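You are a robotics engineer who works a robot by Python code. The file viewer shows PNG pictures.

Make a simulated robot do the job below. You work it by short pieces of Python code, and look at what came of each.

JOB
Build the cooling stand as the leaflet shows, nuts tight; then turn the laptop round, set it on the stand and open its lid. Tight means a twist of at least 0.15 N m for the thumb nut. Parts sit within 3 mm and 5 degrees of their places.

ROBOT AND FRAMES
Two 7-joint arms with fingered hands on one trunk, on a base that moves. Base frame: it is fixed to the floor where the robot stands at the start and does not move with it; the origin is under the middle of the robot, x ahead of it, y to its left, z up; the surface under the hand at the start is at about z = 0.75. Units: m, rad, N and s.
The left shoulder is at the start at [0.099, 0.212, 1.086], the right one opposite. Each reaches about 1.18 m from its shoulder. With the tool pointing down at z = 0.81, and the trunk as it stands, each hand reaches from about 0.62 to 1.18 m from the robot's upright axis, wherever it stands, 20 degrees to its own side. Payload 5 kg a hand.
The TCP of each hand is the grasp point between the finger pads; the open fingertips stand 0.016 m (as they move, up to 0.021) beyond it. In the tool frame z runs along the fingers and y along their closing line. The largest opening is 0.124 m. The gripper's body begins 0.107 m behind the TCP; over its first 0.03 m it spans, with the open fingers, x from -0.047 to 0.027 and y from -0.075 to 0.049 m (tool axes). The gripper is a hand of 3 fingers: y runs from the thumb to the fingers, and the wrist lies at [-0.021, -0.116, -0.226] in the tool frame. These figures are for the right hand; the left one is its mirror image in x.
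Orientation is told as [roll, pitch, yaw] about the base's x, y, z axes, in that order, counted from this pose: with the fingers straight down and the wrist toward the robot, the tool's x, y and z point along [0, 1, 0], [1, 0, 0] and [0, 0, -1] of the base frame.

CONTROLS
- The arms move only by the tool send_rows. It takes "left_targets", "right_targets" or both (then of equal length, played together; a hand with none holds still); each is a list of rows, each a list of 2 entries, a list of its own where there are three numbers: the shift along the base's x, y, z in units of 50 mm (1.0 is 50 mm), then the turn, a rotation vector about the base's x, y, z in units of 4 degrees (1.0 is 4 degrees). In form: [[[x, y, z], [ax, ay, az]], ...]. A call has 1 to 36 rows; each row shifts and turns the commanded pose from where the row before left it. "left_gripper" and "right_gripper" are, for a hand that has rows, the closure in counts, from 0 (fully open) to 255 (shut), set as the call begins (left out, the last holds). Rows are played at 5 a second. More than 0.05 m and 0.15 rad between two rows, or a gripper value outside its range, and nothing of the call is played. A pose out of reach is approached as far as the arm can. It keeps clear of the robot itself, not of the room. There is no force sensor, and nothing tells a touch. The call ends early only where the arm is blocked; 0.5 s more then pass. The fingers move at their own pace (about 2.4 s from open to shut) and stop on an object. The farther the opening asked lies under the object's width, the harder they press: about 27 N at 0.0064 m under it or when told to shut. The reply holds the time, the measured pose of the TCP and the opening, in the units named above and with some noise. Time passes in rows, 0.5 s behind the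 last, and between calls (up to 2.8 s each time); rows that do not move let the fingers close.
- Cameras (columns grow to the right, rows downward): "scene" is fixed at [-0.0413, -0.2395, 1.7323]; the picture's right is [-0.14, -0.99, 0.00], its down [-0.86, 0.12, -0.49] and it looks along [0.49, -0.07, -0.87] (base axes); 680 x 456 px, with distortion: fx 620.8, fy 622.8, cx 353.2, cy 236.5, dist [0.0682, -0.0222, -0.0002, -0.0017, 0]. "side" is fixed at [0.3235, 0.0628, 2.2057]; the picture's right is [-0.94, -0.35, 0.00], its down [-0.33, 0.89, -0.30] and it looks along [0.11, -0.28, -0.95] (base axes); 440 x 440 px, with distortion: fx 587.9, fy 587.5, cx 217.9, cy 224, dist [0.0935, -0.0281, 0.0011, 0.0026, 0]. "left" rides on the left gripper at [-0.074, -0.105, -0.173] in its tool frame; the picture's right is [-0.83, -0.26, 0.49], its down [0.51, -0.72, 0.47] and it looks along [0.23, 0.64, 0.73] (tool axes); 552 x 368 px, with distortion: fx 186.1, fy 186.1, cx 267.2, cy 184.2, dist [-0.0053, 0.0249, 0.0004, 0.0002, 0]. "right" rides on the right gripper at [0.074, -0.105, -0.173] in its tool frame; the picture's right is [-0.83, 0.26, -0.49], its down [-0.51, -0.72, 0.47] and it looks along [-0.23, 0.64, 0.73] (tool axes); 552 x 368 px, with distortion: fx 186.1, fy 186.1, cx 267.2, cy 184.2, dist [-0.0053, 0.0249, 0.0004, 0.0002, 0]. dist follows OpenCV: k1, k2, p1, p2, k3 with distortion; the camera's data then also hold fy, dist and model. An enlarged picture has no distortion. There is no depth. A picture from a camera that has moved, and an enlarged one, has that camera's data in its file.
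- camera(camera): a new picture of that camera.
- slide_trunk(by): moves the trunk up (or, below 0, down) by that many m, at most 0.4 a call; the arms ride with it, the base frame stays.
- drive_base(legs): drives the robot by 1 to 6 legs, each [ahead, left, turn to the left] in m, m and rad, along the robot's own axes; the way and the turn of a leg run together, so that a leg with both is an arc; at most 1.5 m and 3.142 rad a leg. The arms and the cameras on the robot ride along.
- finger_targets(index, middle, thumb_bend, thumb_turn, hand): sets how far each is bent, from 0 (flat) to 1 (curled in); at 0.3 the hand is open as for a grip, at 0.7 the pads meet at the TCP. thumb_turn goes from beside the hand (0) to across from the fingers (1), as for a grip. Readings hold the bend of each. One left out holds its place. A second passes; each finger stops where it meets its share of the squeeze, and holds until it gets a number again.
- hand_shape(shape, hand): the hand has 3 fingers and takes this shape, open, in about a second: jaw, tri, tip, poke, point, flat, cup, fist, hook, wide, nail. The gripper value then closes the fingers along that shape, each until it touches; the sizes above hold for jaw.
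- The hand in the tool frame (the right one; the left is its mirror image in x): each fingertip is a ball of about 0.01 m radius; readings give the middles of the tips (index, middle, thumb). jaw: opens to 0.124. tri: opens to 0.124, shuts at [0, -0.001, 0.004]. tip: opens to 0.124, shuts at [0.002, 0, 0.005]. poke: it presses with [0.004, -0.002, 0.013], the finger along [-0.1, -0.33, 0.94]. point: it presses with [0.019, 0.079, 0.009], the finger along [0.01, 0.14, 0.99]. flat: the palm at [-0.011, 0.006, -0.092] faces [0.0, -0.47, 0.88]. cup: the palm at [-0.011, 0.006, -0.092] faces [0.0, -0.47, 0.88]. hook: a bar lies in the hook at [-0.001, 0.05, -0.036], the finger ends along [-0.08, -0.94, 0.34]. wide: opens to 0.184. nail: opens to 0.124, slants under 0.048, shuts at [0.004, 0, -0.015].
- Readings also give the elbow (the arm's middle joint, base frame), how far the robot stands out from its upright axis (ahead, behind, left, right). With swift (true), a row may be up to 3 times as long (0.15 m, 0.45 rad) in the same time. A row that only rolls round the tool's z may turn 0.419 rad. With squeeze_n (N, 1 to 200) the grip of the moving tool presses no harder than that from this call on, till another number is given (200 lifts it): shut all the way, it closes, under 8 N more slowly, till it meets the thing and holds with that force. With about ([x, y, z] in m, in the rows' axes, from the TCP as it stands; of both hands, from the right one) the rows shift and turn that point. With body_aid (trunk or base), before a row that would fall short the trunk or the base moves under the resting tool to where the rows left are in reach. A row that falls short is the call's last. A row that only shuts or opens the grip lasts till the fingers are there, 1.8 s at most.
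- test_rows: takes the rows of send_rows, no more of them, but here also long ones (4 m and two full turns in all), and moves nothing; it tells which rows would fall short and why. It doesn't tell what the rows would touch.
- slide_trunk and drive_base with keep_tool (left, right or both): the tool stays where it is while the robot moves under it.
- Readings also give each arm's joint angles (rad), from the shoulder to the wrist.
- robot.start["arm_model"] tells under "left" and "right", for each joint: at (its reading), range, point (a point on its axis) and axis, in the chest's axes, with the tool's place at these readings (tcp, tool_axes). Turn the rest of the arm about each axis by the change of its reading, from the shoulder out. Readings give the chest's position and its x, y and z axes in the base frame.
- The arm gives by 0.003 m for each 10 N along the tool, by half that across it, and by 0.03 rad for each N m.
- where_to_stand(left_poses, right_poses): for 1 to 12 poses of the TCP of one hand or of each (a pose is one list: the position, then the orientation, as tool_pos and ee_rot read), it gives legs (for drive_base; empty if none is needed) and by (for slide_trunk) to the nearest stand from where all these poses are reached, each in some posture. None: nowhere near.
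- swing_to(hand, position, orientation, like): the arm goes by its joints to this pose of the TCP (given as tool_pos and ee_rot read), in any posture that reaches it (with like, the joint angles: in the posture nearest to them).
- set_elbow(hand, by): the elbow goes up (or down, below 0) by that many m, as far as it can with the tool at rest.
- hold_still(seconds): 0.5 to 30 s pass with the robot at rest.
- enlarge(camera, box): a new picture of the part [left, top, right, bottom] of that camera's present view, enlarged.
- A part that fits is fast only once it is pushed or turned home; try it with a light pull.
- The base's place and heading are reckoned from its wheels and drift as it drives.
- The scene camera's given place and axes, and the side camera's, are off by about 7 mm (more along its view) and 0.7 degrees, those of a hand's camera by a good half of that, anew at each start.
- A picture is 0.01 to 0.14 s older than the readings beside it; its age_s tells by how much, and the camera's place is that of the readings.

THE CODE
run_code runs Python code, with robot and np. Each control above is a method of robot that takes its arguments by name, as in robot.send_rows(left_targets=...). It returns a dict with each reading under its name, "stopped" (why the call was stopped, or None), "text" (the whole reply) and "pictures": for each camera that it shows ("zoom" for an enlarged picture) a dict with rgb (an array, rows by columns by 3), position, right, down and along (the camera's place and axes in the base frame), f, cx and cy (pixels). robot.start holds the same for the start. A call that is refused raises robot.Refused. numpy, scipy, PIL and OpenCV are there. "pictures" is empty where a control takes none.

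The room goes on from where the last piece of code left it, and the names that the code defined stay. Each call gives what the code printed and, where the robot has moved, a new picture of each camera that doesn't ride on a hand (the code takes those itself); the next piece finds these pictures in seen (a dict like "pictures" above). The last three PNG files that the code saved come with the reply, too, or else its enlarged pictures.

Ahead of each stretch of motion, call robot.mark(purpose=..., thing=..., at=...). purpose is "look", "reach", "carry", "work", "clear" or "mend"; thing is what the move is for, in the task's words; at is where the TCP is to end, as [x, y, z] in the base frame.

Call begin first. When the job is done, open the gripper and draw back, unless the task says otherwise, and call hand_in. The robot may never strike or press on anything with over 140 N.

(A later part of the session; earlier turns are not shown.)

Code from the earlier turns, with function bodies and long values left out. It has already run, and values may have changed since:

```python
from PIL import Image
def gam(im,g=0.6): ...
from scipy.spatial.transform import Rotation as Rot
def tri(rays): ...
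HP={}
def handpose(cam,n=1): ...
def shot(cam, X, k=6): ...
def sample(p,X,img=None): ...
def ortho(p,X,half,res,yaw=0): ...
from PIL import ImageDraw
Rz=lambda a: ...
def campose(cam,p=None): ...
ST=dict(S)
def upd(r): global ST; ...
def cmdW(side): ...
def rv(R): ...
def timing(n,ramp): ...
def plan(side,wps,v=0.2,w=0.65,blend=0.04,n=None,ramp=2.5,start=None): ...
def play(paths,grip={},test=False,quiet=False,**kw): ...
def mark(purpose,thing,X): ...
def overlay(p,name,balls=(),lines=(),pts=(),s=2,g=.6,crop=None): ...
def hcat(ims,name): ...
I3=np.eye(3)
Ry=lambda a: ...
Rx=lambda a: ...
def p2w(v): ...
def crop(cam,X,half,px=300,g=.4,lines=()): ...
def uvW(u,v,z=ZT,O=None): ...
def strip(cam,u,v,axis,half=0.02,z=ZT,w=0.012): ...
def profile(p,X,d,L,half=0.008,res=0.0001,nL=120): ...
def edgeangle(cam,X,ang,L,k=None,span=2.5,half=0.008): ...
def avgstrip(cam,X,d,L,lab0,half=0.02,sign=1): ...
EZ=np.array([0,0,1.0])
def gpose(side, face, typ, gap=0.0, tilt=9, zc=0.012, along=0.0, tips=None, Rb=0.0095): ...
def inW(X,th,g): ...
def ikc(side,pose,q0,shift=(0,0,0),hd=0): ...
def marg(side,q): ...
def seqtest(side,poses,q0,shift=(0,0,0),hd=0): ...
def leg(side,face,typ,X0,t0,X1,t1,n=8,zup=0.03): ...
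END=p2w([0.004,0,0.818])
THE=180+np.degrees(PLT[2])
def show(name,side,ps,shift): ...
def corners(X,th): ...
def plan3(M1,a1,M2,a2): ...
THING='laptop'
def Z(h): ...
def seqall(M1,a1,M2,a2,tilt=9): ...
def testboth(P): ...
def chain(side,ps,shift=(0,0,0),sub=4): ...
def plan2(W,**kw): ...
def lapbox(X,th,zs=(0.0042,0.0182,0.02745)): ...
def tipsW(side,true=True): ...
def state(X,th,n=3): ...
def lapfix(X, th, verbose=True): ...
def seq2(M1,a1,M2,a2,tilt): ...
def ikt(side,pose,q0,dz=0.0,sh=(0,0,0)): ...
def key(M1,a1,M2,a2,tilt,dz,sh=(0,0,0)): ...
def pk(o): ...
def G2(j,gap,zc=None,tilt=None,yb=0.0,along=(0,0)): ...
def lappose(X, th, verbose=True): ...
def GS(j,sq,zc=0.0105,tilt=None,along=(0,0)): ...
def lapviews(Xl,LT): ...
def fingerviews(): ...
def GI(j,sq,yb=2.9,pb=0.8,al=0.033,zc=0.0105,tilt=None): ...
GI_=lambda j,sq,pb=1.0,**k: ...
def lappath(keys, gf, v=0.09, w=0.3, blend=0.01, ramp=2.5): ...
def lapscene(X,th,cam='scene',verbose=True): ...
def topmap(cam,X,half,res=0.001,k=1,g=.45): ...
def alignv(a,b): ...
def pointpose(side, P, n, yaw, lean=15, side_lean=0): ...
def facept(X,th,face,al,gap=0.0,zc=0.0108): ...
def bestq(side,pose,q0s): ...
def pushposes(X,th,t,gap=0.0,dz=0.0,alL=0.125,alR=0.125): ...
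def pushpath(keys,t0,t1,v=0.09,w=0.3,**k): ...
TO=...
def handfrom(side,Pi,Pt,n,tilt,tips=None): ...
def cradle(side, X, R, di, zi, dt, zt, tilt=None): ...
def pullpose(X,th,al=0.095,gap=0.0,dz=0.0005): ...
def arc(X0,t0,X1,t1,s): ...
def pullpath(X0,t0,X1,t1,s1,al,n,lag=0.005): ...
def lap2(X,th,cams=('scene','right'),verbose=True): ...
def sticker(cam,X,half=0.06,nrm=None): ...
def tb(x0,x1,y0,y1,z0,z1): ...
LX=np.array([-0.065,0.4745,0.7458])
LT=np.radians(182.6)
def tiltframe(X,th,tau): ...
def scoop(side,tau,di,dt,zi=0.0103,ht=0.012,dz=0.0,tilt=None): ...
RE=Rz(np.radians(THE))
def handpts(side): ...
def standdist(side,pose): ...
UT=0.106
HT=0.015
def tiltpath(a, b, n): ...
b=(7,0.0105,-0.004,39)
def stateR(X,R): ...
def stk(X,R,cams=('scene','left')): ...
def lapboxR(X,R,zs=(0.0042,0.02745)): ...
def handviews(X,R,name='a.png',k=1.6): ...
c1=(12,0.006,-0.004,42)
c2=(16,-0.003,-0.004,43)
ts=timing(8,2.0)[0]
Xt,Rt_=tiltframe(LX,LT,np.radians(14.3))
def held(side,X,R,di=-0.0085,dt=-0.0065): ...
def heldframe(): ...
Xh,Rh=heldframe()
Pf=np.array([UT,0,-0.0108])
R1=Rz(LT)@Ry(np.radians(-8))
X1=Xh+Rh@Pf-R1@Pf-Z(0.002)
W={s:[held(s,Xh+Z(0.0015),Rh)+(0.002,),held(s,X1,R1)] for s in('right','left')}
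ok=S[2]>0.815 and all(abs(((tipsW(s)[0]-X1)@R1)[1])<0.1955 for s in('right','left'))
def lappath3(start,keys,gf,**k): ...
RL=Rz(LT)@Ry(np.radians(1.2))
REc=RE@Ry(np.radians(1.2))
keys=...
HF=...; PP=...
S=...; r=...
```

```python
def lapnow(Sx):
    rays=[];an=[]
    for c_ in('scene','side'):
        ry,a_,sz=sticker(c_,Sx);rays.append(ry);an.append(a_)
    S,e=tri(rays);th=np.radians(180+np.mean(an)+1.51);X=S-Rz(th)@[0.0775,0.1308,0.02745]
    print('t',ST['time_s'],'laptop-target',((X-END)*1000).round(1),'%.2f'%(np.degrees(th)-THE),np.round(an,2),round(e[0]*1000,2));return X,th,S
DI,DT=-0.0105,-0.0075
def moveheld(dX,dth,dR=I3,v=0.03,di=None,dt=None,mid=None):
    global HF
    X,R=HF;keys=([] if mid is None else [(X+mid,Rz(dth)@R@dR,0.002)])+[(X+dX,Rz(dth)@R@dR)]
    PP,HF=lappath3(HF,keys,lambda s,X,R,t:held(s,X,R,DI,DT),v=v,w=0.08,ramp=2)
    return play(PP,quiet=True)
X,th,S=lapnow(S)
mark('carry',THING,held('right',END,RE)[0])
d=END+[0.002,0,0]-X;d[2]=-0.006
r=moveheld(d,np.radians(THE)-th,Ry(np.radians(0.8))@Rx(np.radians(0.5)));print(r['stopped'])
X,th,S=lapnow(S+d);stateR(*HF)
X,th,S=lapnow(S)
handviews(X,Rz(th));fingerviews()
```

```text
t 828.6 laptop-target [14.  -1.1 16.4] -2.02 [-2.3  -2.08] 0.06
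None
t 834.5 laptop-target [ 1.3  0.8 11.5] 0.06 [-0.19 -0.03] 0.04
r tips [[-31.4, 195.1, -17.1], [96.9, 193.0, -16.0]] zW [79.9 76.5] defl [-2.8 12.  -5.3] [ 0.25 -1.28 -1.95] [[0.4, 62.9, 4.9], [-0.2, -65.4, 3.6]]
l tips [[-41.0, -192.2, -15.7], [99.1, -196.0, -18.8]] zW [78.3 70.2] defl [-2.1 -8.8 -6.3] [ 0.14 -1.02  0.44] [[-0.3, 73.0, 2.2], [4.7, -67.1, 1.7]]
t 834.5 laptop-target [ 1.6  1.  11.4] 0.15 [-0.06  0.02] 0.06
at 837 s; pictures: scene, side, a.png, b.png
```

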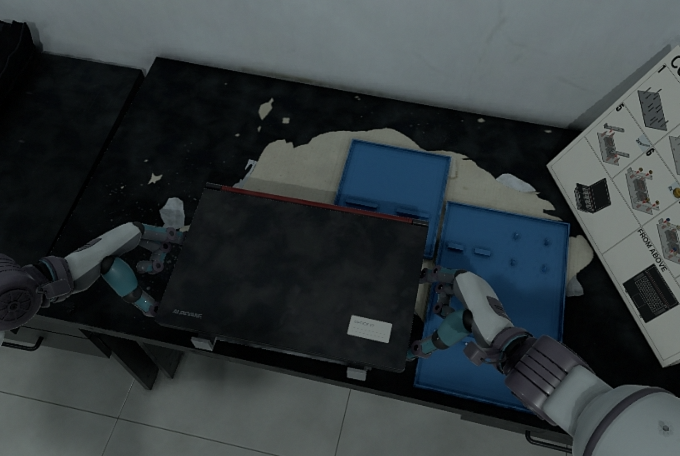

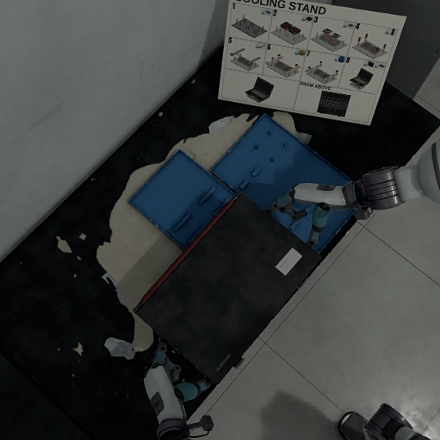

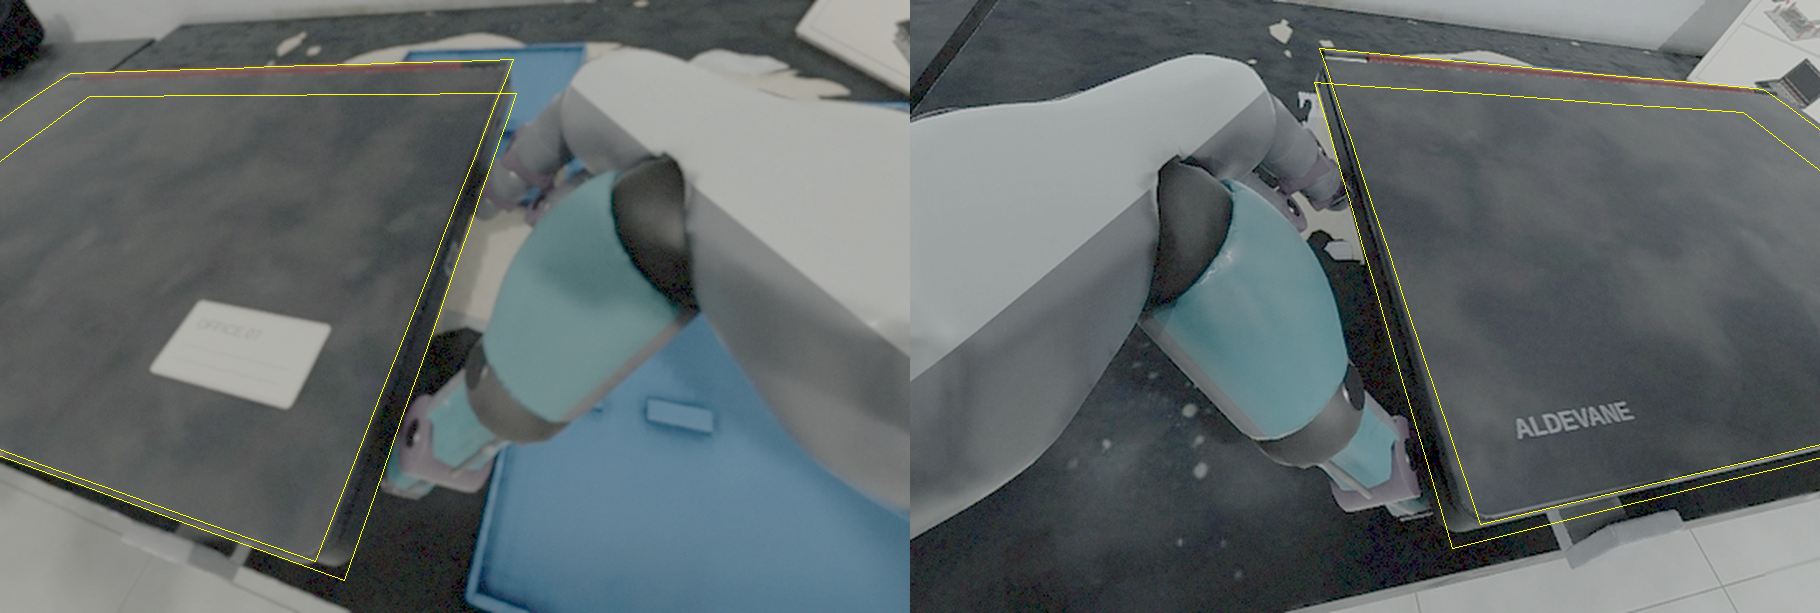

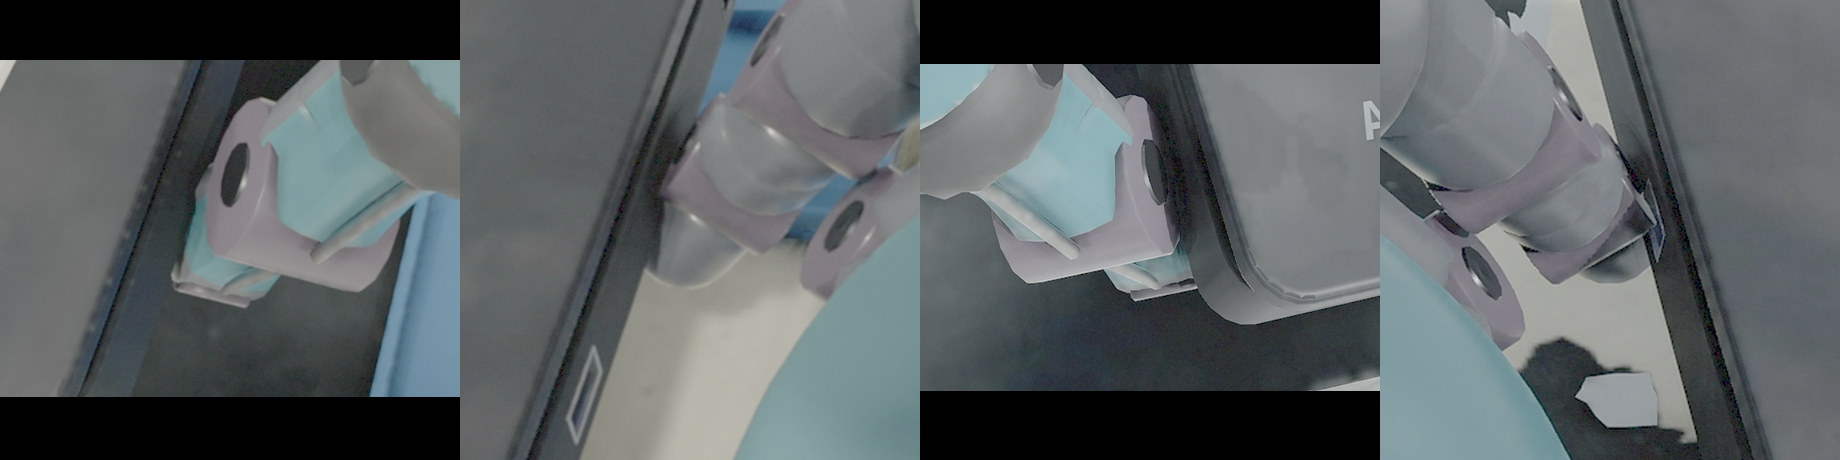

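```python
X,th,S=lapnow(S)
d=END-X+[0.0003,0,0];d[2]=max(-0.009,d[2]+0.003)
r=moveheld(d,np.radians(THE)-th,v=0.025);print(r['stopped'])
X,th,S=lapnow(S+d)
d=(END-X)*0.9;d[2]=-0.011
r=moveheld(d,(np.radians(THE)-th)*0.9,v=0.022,mid=d*[1,1,0.15]);print(r['stopped'])
X,th,S=lapnow(S+d*[1,1,0.3]);stateR(*HF)
handviews(X,Rz(th));fingerviews()
```

```text
t 834.5 laptop-target [ 1.1  0.9 11.9] 0.01 [-0.15 -0.17] 0.05
None
t 840.5 laptop-target [ 0.7 -0.6  3.1] -0.26 [-0.46 -0.4 ] 0.0
None
t 842.2 laptop-target [0.8 0.3 2. ] -0.21 [-0.34 -0.41] 0.03
r tips [[-27.1, 192.3, -11.4], [96.8, 189.0, -7.9]] zW [65.5 64.7] defl [-2.  10.7  0.3] [ 0.01 -0.72 -2.41] [[1.4, 59.1, 6.6], [3.5, -64.8, 2.8]]
l tips [[-43.0, -188.3, -7.3], [97.3, -188.6, -11.6]] zW [66.9 57.7] defl [-2.4 -5.9 -1.2] [ 0.28 -0.2   0.78] [[-2.9, 74.5, 1.5], [-0.4, -65.8, 2.2]]
at 844 s; pictures: scene, side, a.png, b.png
```

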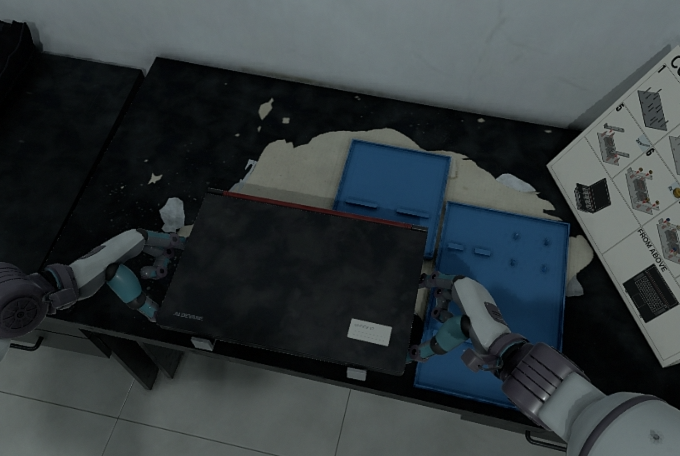

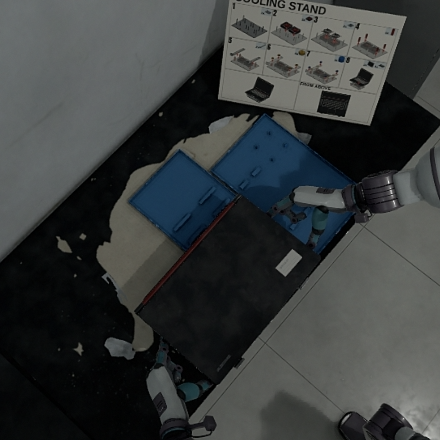

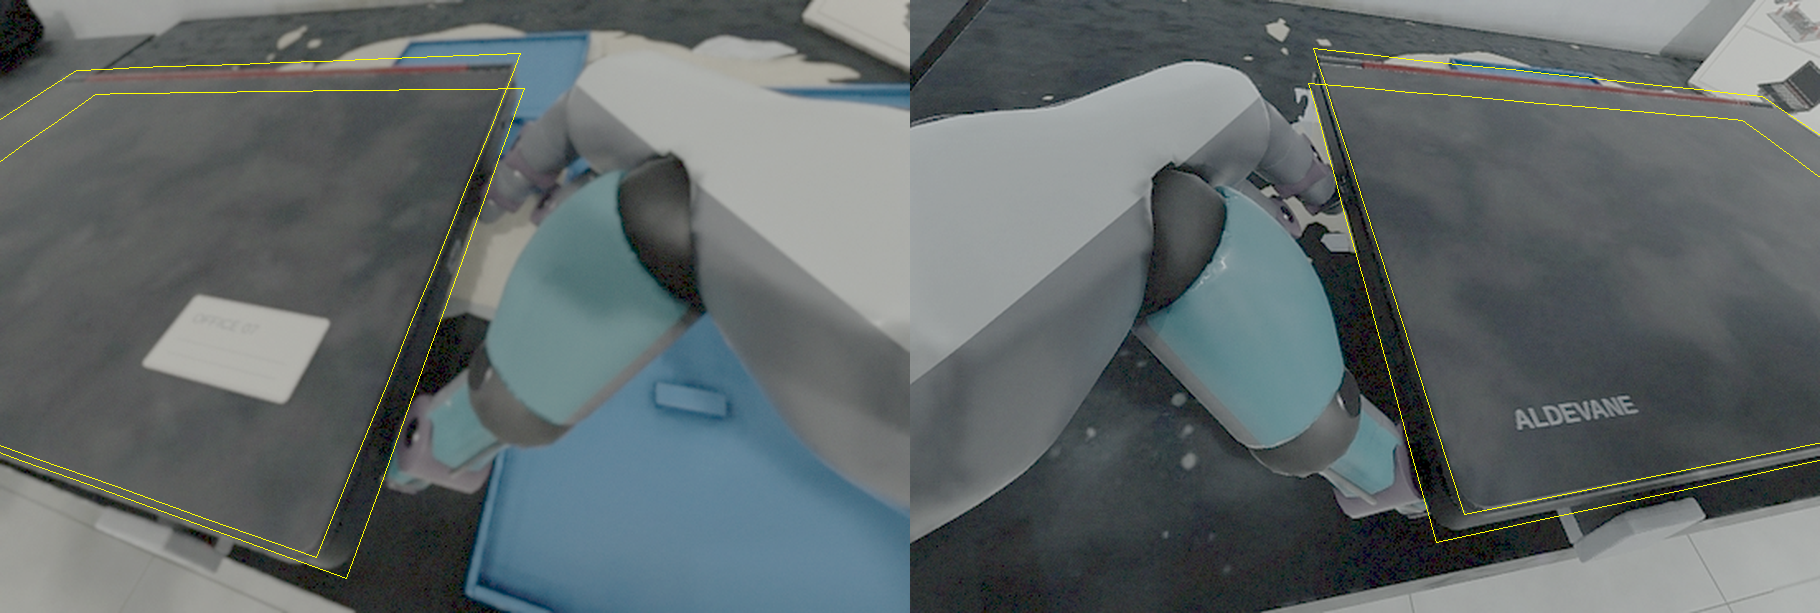

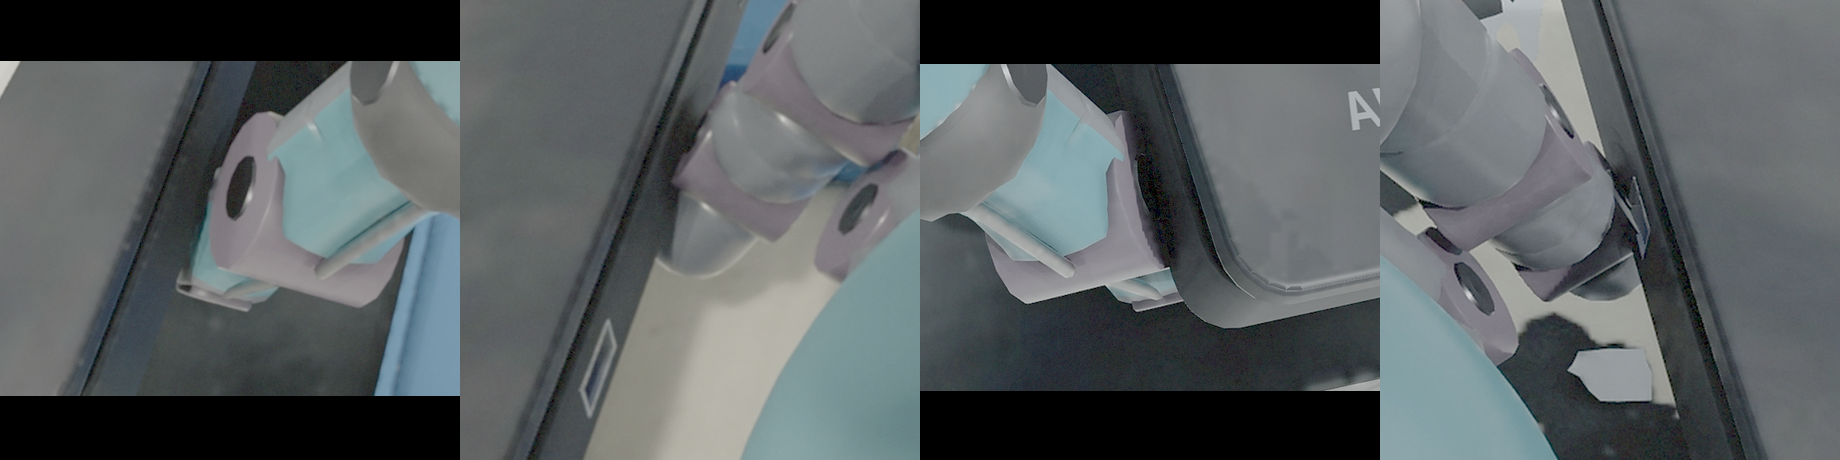

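```python
X_,R_=HF
W={s:[held(s,X_-Z(0.007),R_,-0.002,0.0)+(0.004,),held(s,X_-Z(0.01),R_,0.026,0.026)] for s in('right','left')}
mark('clear',THING,W['right'][-1][0])
r=play(plan2(W,v=0.04),quiet=True);print(r['stopped'])
upd(robot.hold_still(seconds=0.5))
X,th,S=lapnow(S);stateR(END,RE)
handviews(END,RE)
ims=[crop(c_,p2w([-0.125,y_,0.83]),0.035,px=230,lines=lapboxR(END,RE)) for c_,y_ in(('scene',0.12),('scene',-0.12),('left',0.12),('right',-0.12))]
hcat(ims,'b.png')
ims=[crop(c_,p2w([-0.125,y_,0.83]),0.035,px=300) for c_,y_ in(('side',0.12),('side',-0.12))]
hcat(ims,'c.png')
```

```text
None
t 847.2 laptop-target [0.7 0.3 2. ] -0.21 [-0.36 -0.41] 0.06
r tips [[-44.1, 216.8, -13.5], [98.4, 221.5, -19.4]] zW [58.7 52.8] defl [-0.4  1.1  1.1] [ 0.15 -0.25  0.04] [[0.0, 70.3, 3.8], [0.0, -72.4, 2.3]]
l tips [[-22.1, -219.3, -18.9], [115.6, -214.4, -25.0]] zW [53.3 47.2] defl [-0.5  0.3 -0.1] [ 0.25  0.3  -0.02] [[-0.2, 65.1, 5.0], [0.3, -72.8, 1.9]]
at 851 s; pictures: scene, side, a.png, b.png, c.png
```

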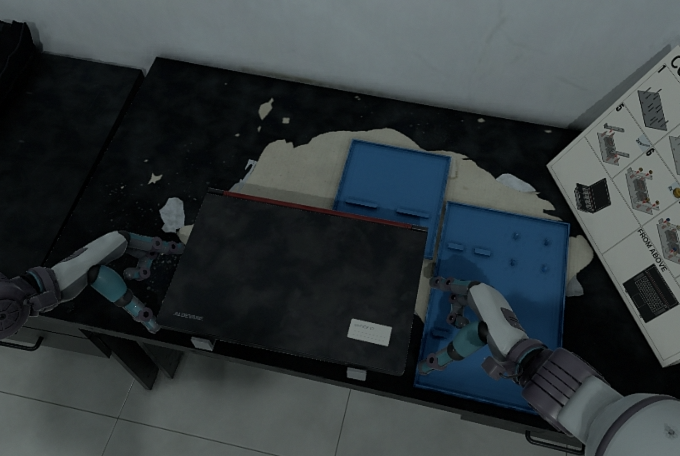

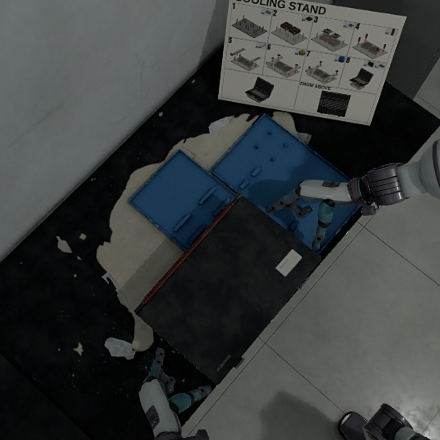

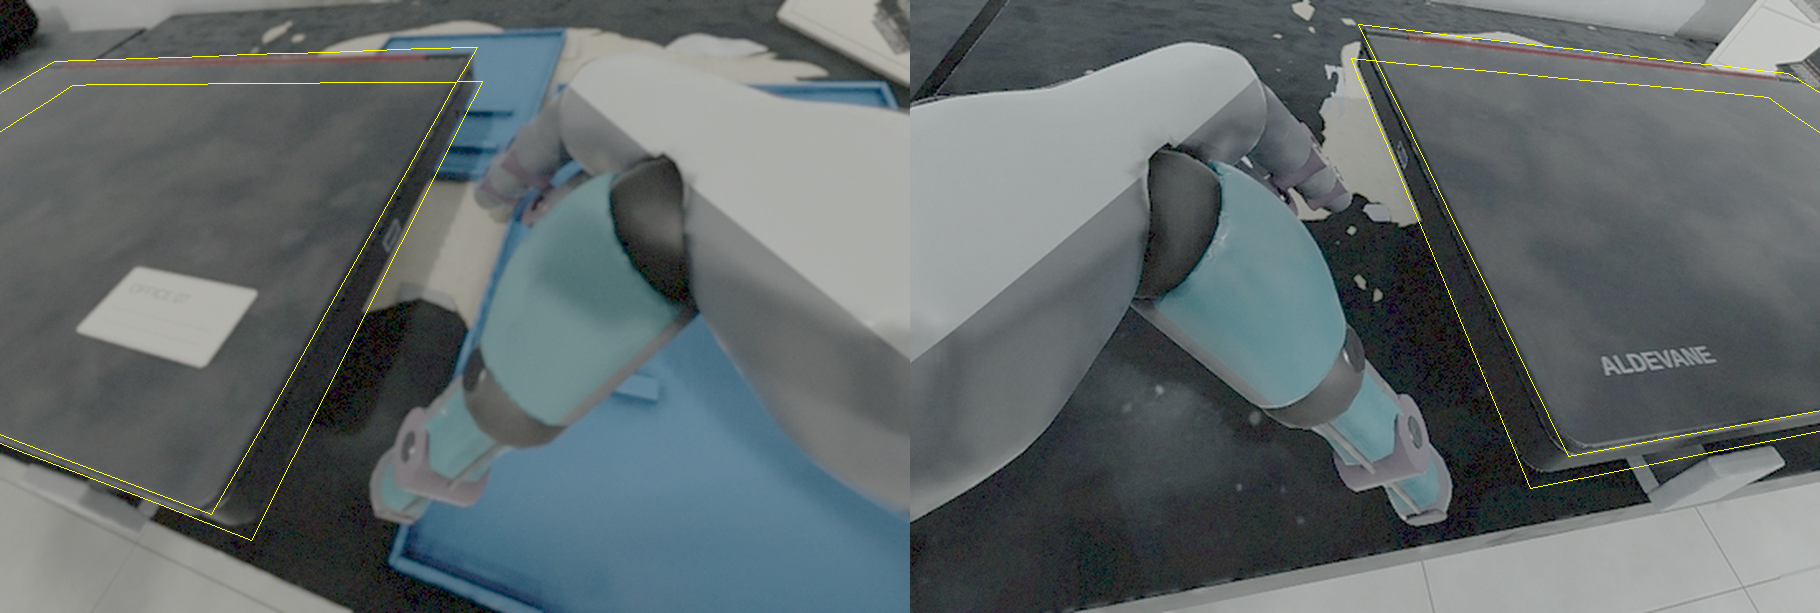

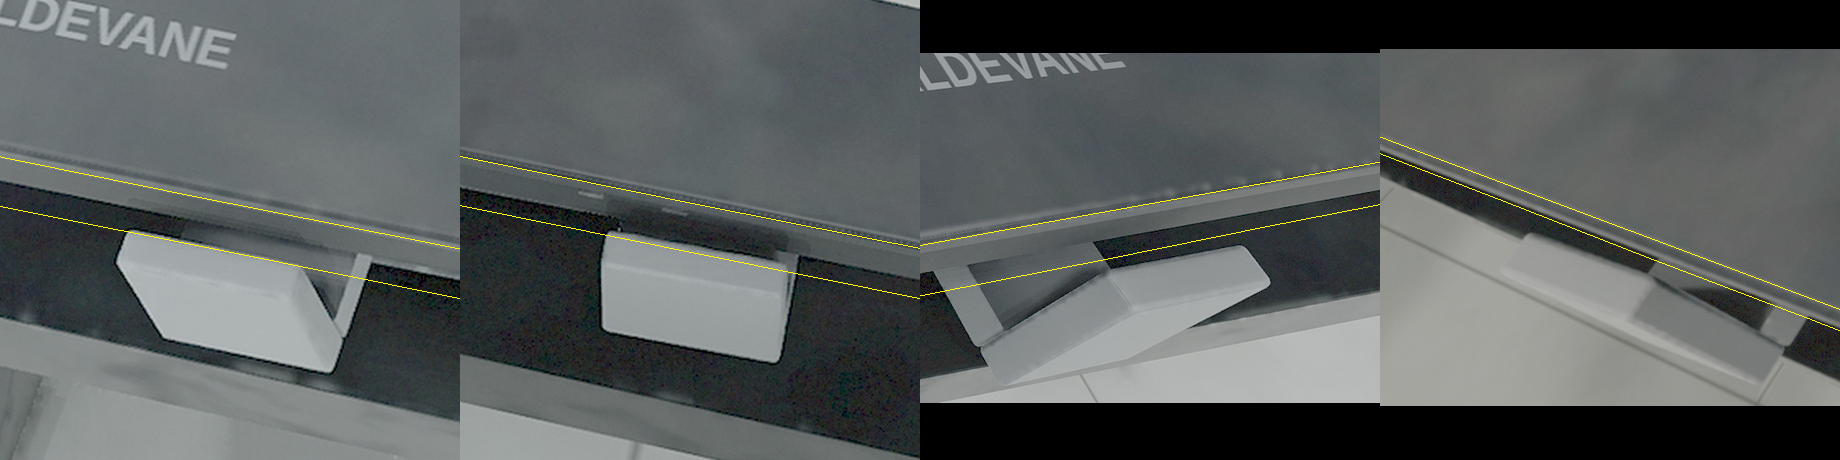

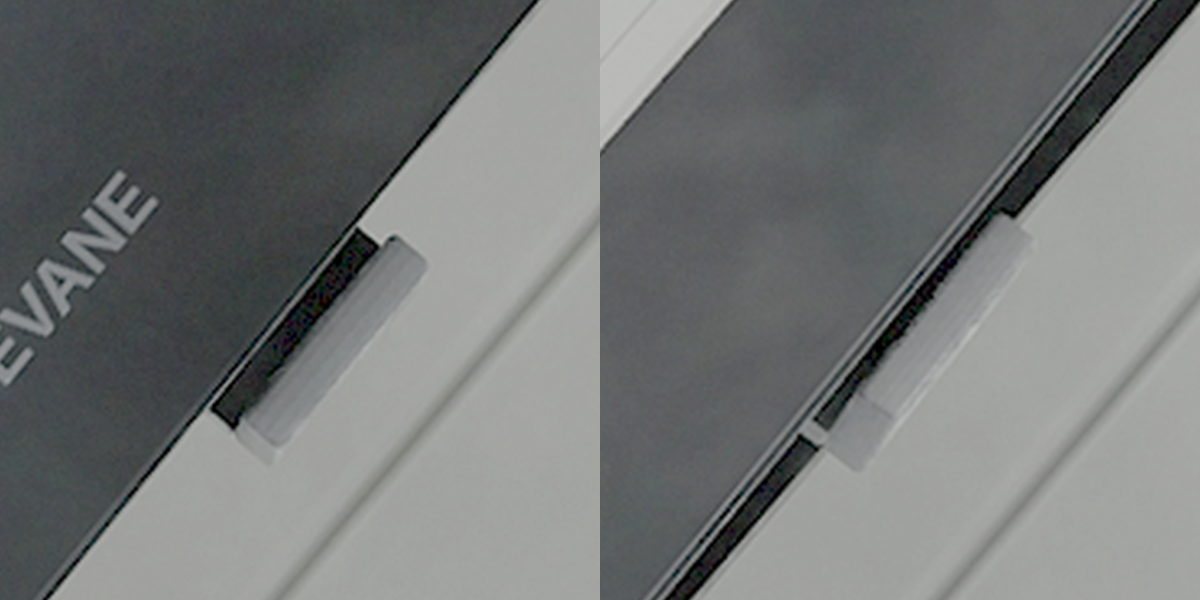

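```python
LS,TS_=X.copy(),th;LS[2]=END[2];RS=Rz(TS_)
def stereo(P,half=0.02,res=0.0001,cams=('scene','side'),zr=0.008):
    ps=[shot(c_,P,6) for c_ in cams];best=[]
    from scipy.ndimage import gaussian_filter as gf
    for dz in np.arange(-zr,zr+1e-6,0.00025):
        a=[ortho(p_,P+Z(dz),half,0.0002)[0].mean(2) for p_ in ps];a=[gf(x,1.5)-gf(x,12) for x in a]
        best.append(((a[0]*a[1]).sum()/np.sqrt((a[0]**2).sum()*(a[1]**2).sum()),dz))
    return max(best)
for nm,p_ in(('sticker',[0.0775,0.1308,0.02745]),('logo',[0.108,-0.145,0.02745]),('barR',[-0.122,0.162,0.0265]),('barL',[-0.122,-0.162,0.0265])):
    c,dz=stereo(LS+RS@p_,half=0.036 if nm[0]!='b' else 0.008);print(nm,round(c,2),round(dz*1000,2))
ims=[crop(c_,LS+RS@[-0.12,v_,0.022],0.03,px=230,lines=lapboxR(LS,RS)) for c_,v_ in(('scene',-0.175),('scene',0.175),('side',-0.175),('side',0.175))]
hcat(ims,'a.png')
overlay(shot('left',LS+RS@[0.125,-0.17,0.015],4),'b.png',s=2.2,g=.35,lines=lapboxR(LS,RS,zs=(0.0042,0.0182,0.02745)))
overlay(shot('scene',LS+RS@[0.125,0,0.015],6),'c.png',s=2,g=.35,lines=lapboxR(LS,RS,zs=(0.0042,0.02745)))
```

```text
sticker 0.99 1.75
logo 0.55 1.5
barR 0.82 -0.5
barL 0.2 4.75
at 860 s; pictures: a.png, b.png, c.png
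```

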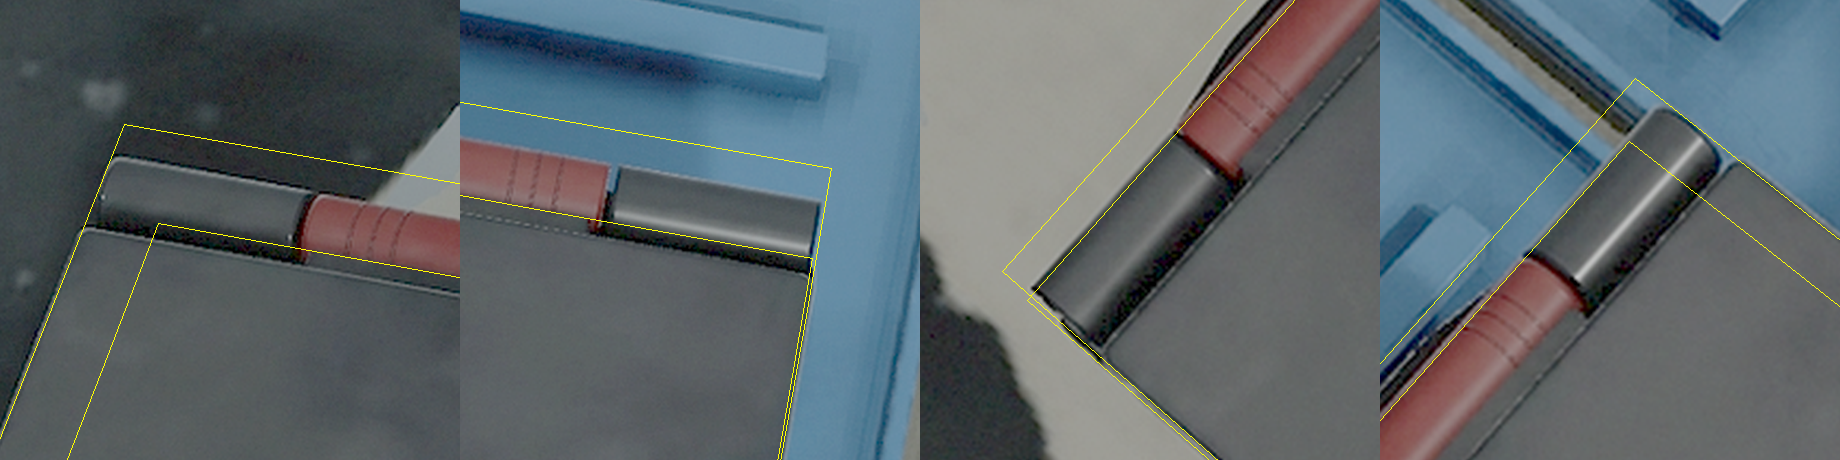

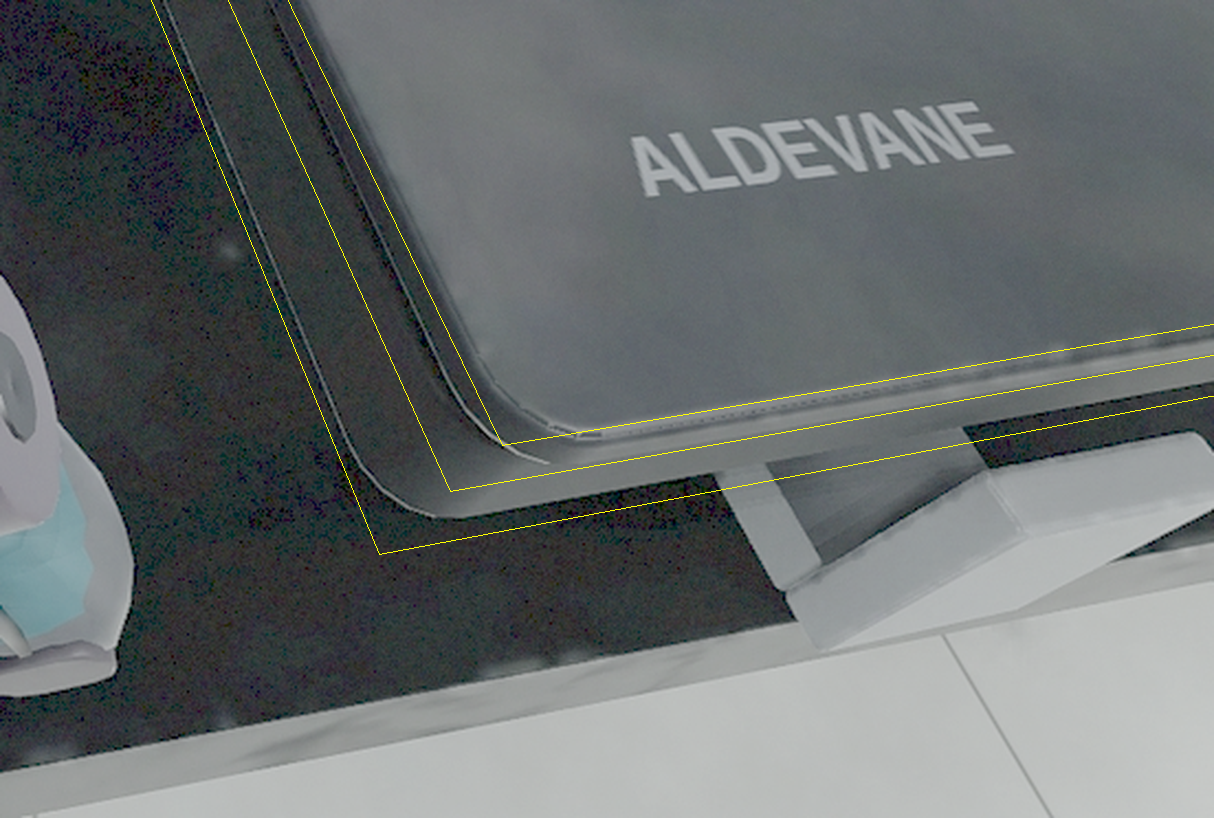

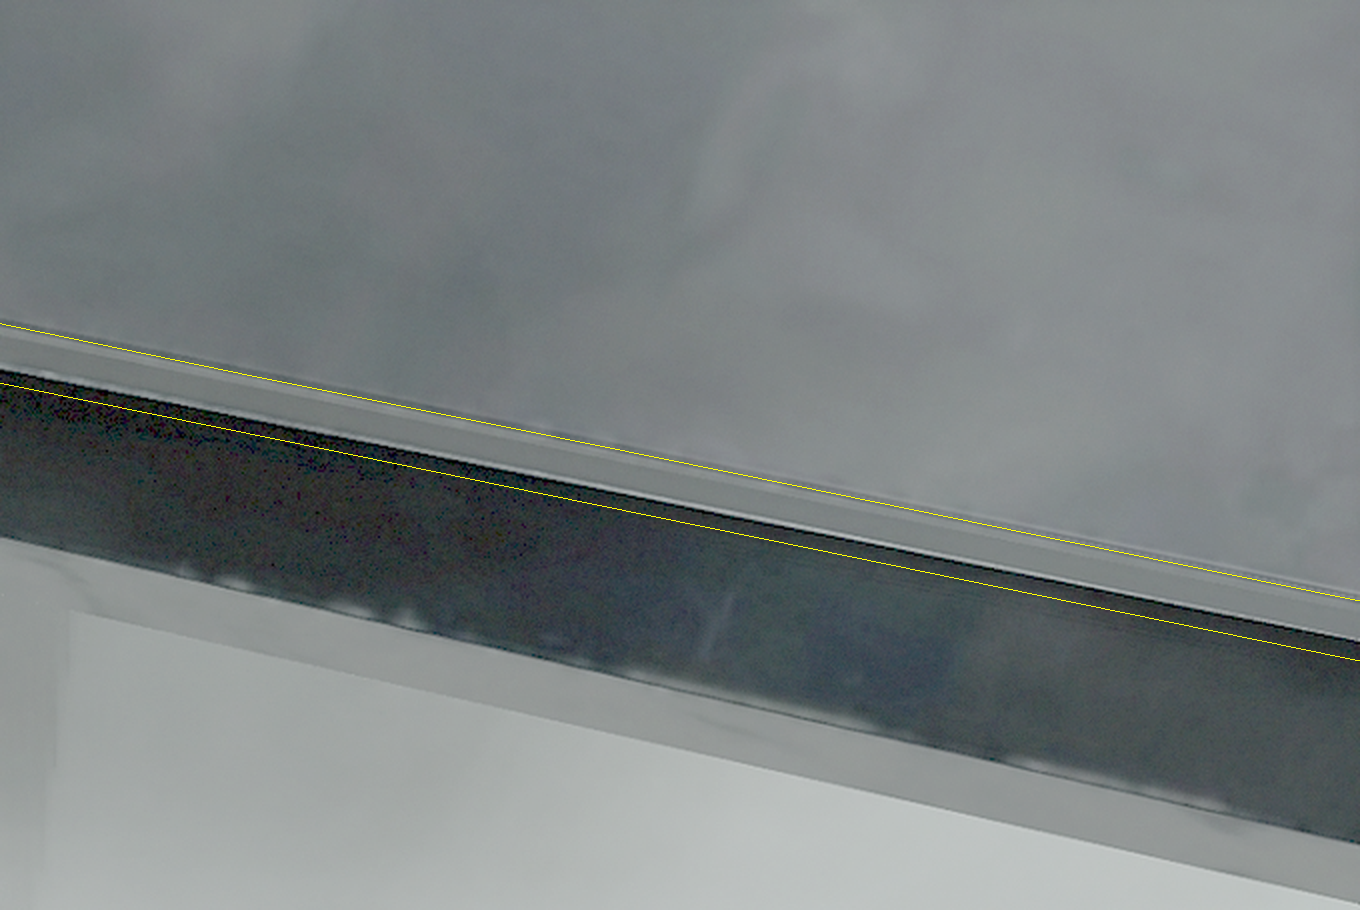

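```python
def faceview(cam,P0,d,L,H=0.03,res=0.00005,g=.33,k=6,nav=3):
    # rectified view of a vertical face through P0 along d
    a=np.arange(-L,L,res);z=np.arange(H,-0.006,-res)
    G=P0[None,None]+a[None,:,None]*d+z[:,None,None]*EZ
    im=np.mean([sample(shot(cam,P0+Z(0.015),k),G) for i in range(nav)],0);im=im/np.percentile(im,97)*160
    I=Image.fromarray(gam(np.clip(im,0,255).astype(np.uint8),0.6));dr=ImageDraw.Draw(I)
    for q in range(-4,int(H*1000),2): y=(H-q/1000)/res;dr.line([0,y,10,y],fill=(0,255,0));dr.text((12,y-5),'%.0f'%(P0[2]*1000+q),fill=(0,255,0))
    return I
B0=np.r_[LS[:2],0.822]
ims=[faceview('left',B0+RS@[0.10,-0.1916,0],RS@[1,0,0],0.015),faceview('right',B0+RS@[0.10,0.1916,0],RS@[-1,0,0],0.015),faceview('left',B0+RS@[0.1299,-0.155,0],RS@[0,1,0],0.015)]
hcat(ims,'a.png')
overlay(shot('left',B0+RS@[0.122,-0.185,0.018],6),'b.png',s=2.4,g=.3)
overlay(shot('right',B0+RS@[0.122,0.185,0.018],6),'c.png',s=2.4,g=.3)
for s in('left','right'): print(s,((campose(s,HP[s])[0]-B0)@RS*1000).round(1))
```

```text
left [ 165.7 -280.1  144.6]
right [142.8 287.  154.5]
at 865 s; pictures: a.png, b.png, c.png
```

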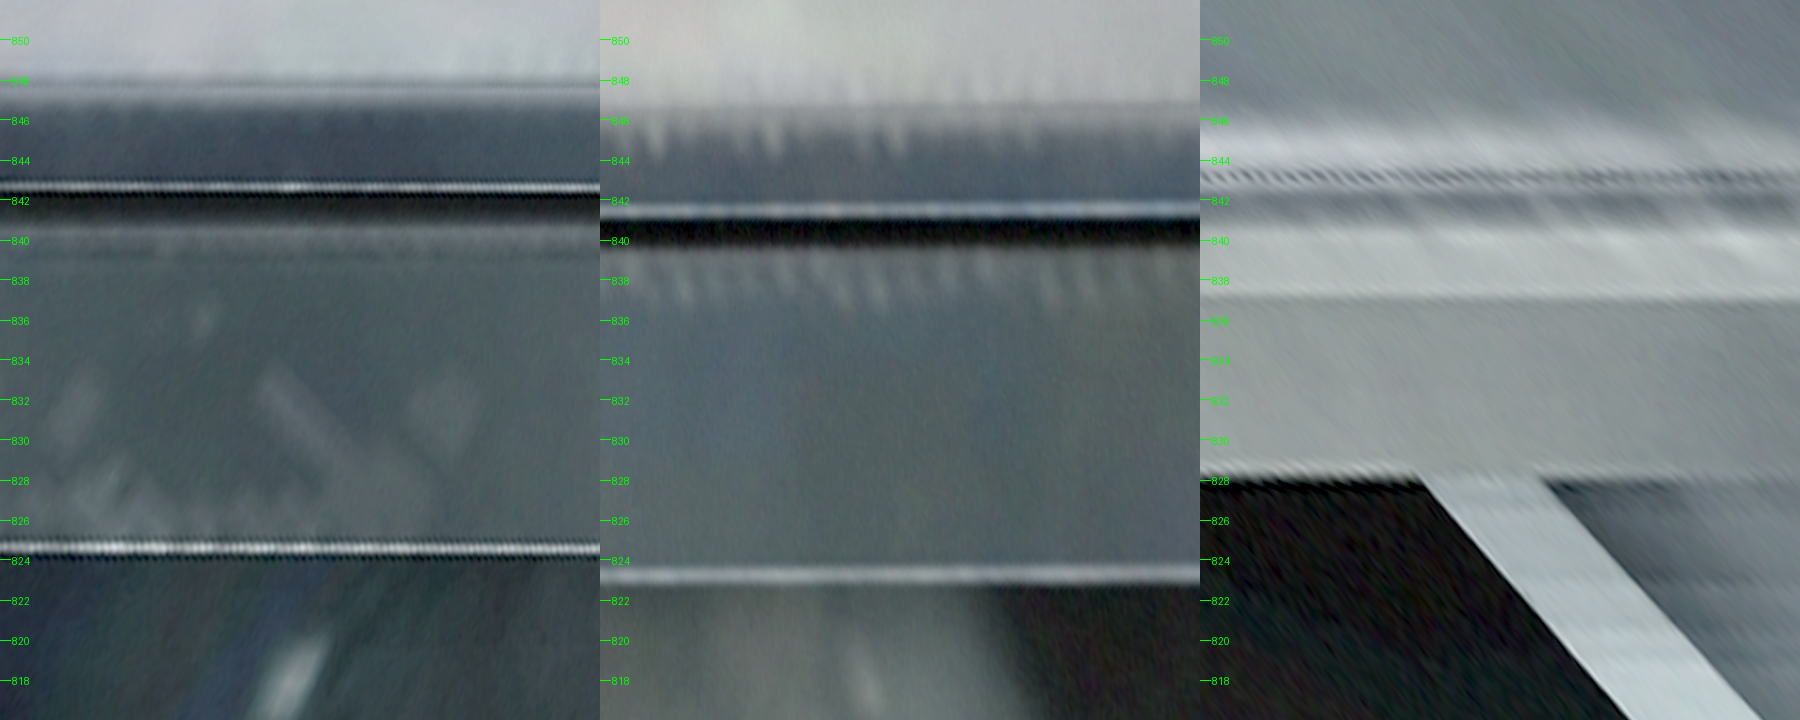

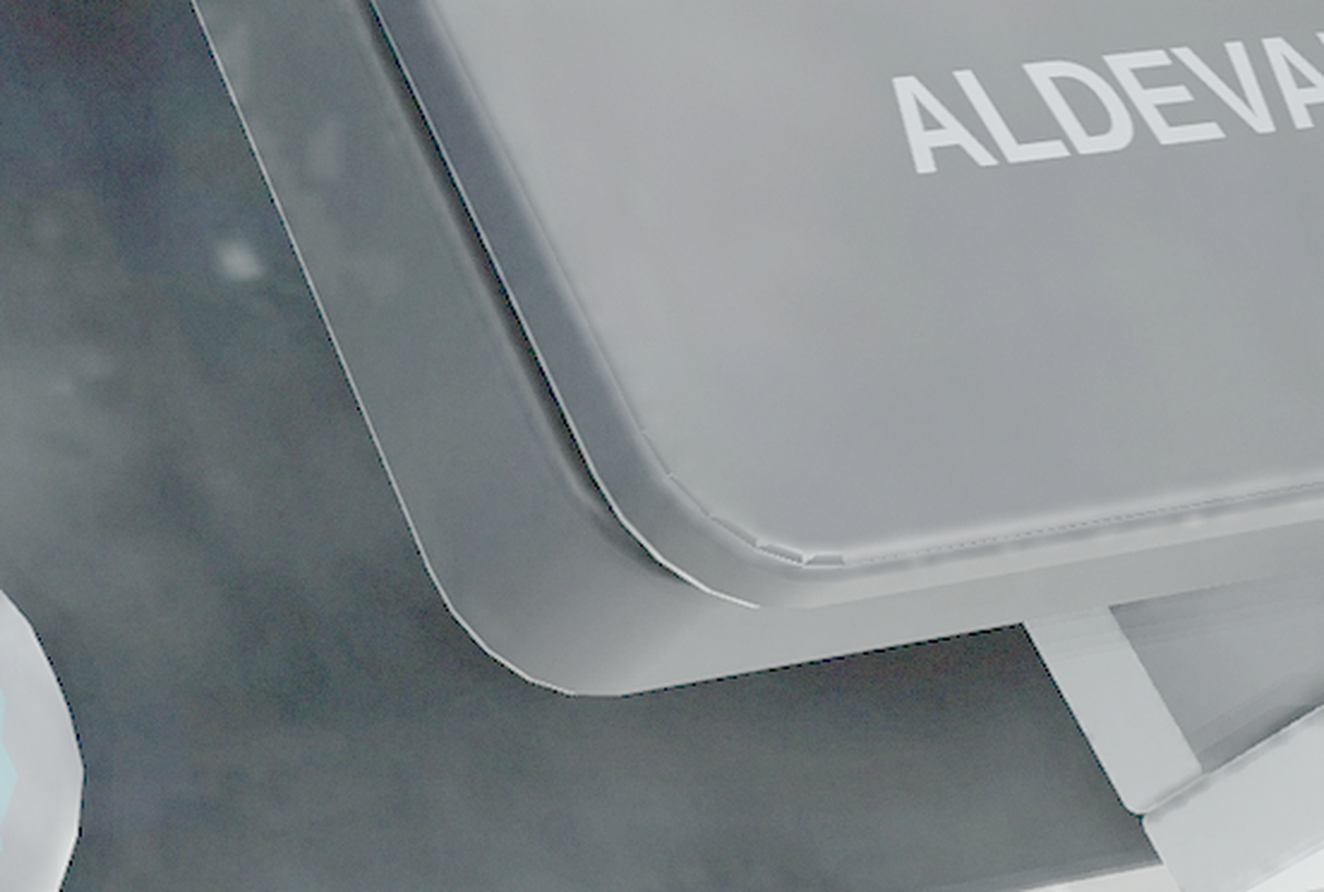

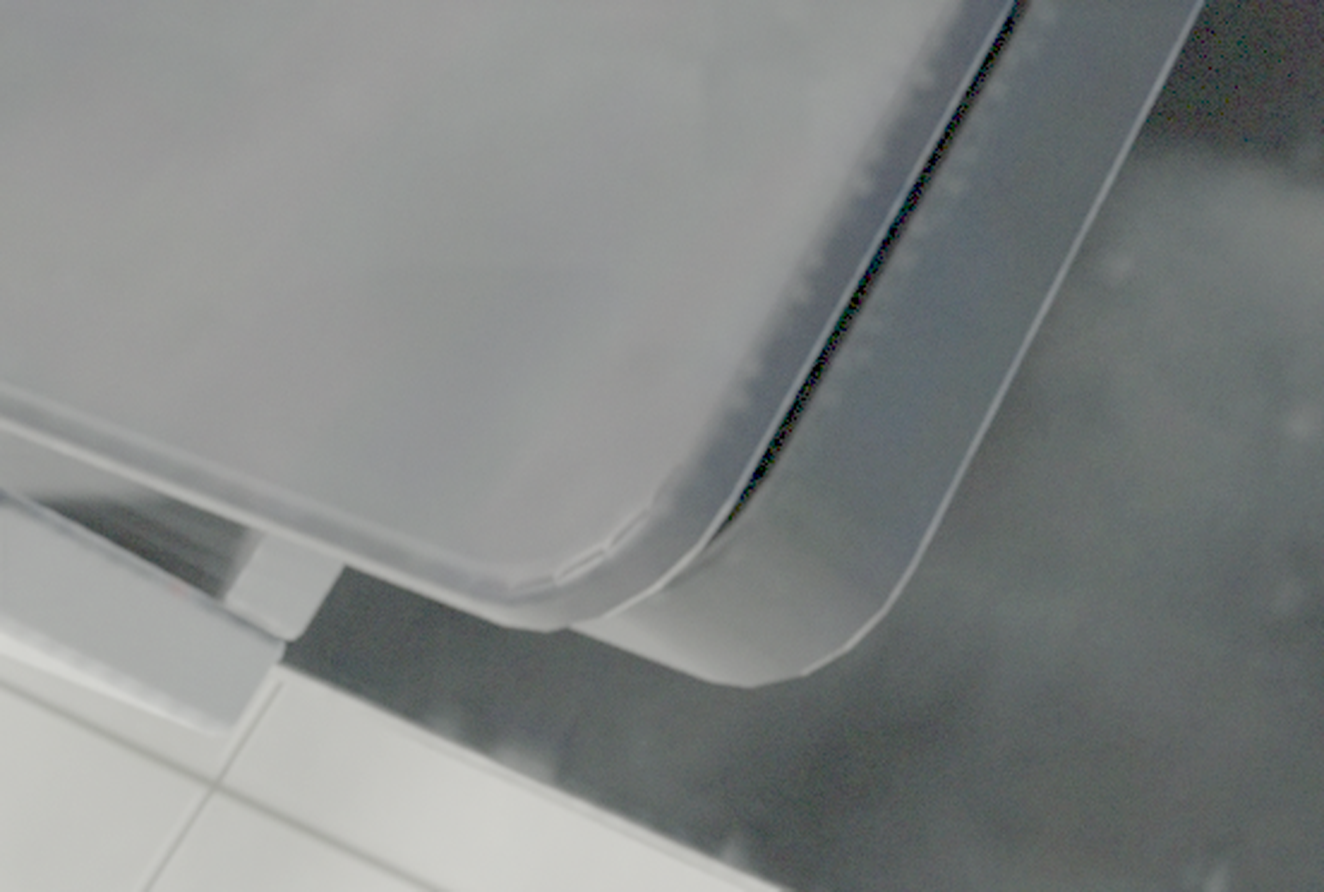

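```python
ims=[]
for c in ('scene','side'):
    p=robot.camera(camera=c)['pictures'][c]; ims.append(Image.fromarray(gam(p['rgb'],0.7)))
hcat(ims,'a.png')
ims=[]
for c in ('left','right'):
    p=handpose(c); ims.append(Image.fromarray(gam(p['rgb'],0.5)).resize((828,552),Image.LANCZOS))
hcat(ims,'b.png')
p=shot('scene',LS,2.2); overlay(p,'c.png',lines=lapboxR(LS,RS),s=2,g=.5)
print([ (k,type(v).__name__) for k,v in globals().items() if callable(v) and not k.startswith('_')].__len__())
```

```text
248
at 869 s; pictures: a.png, b.png, c.png
```

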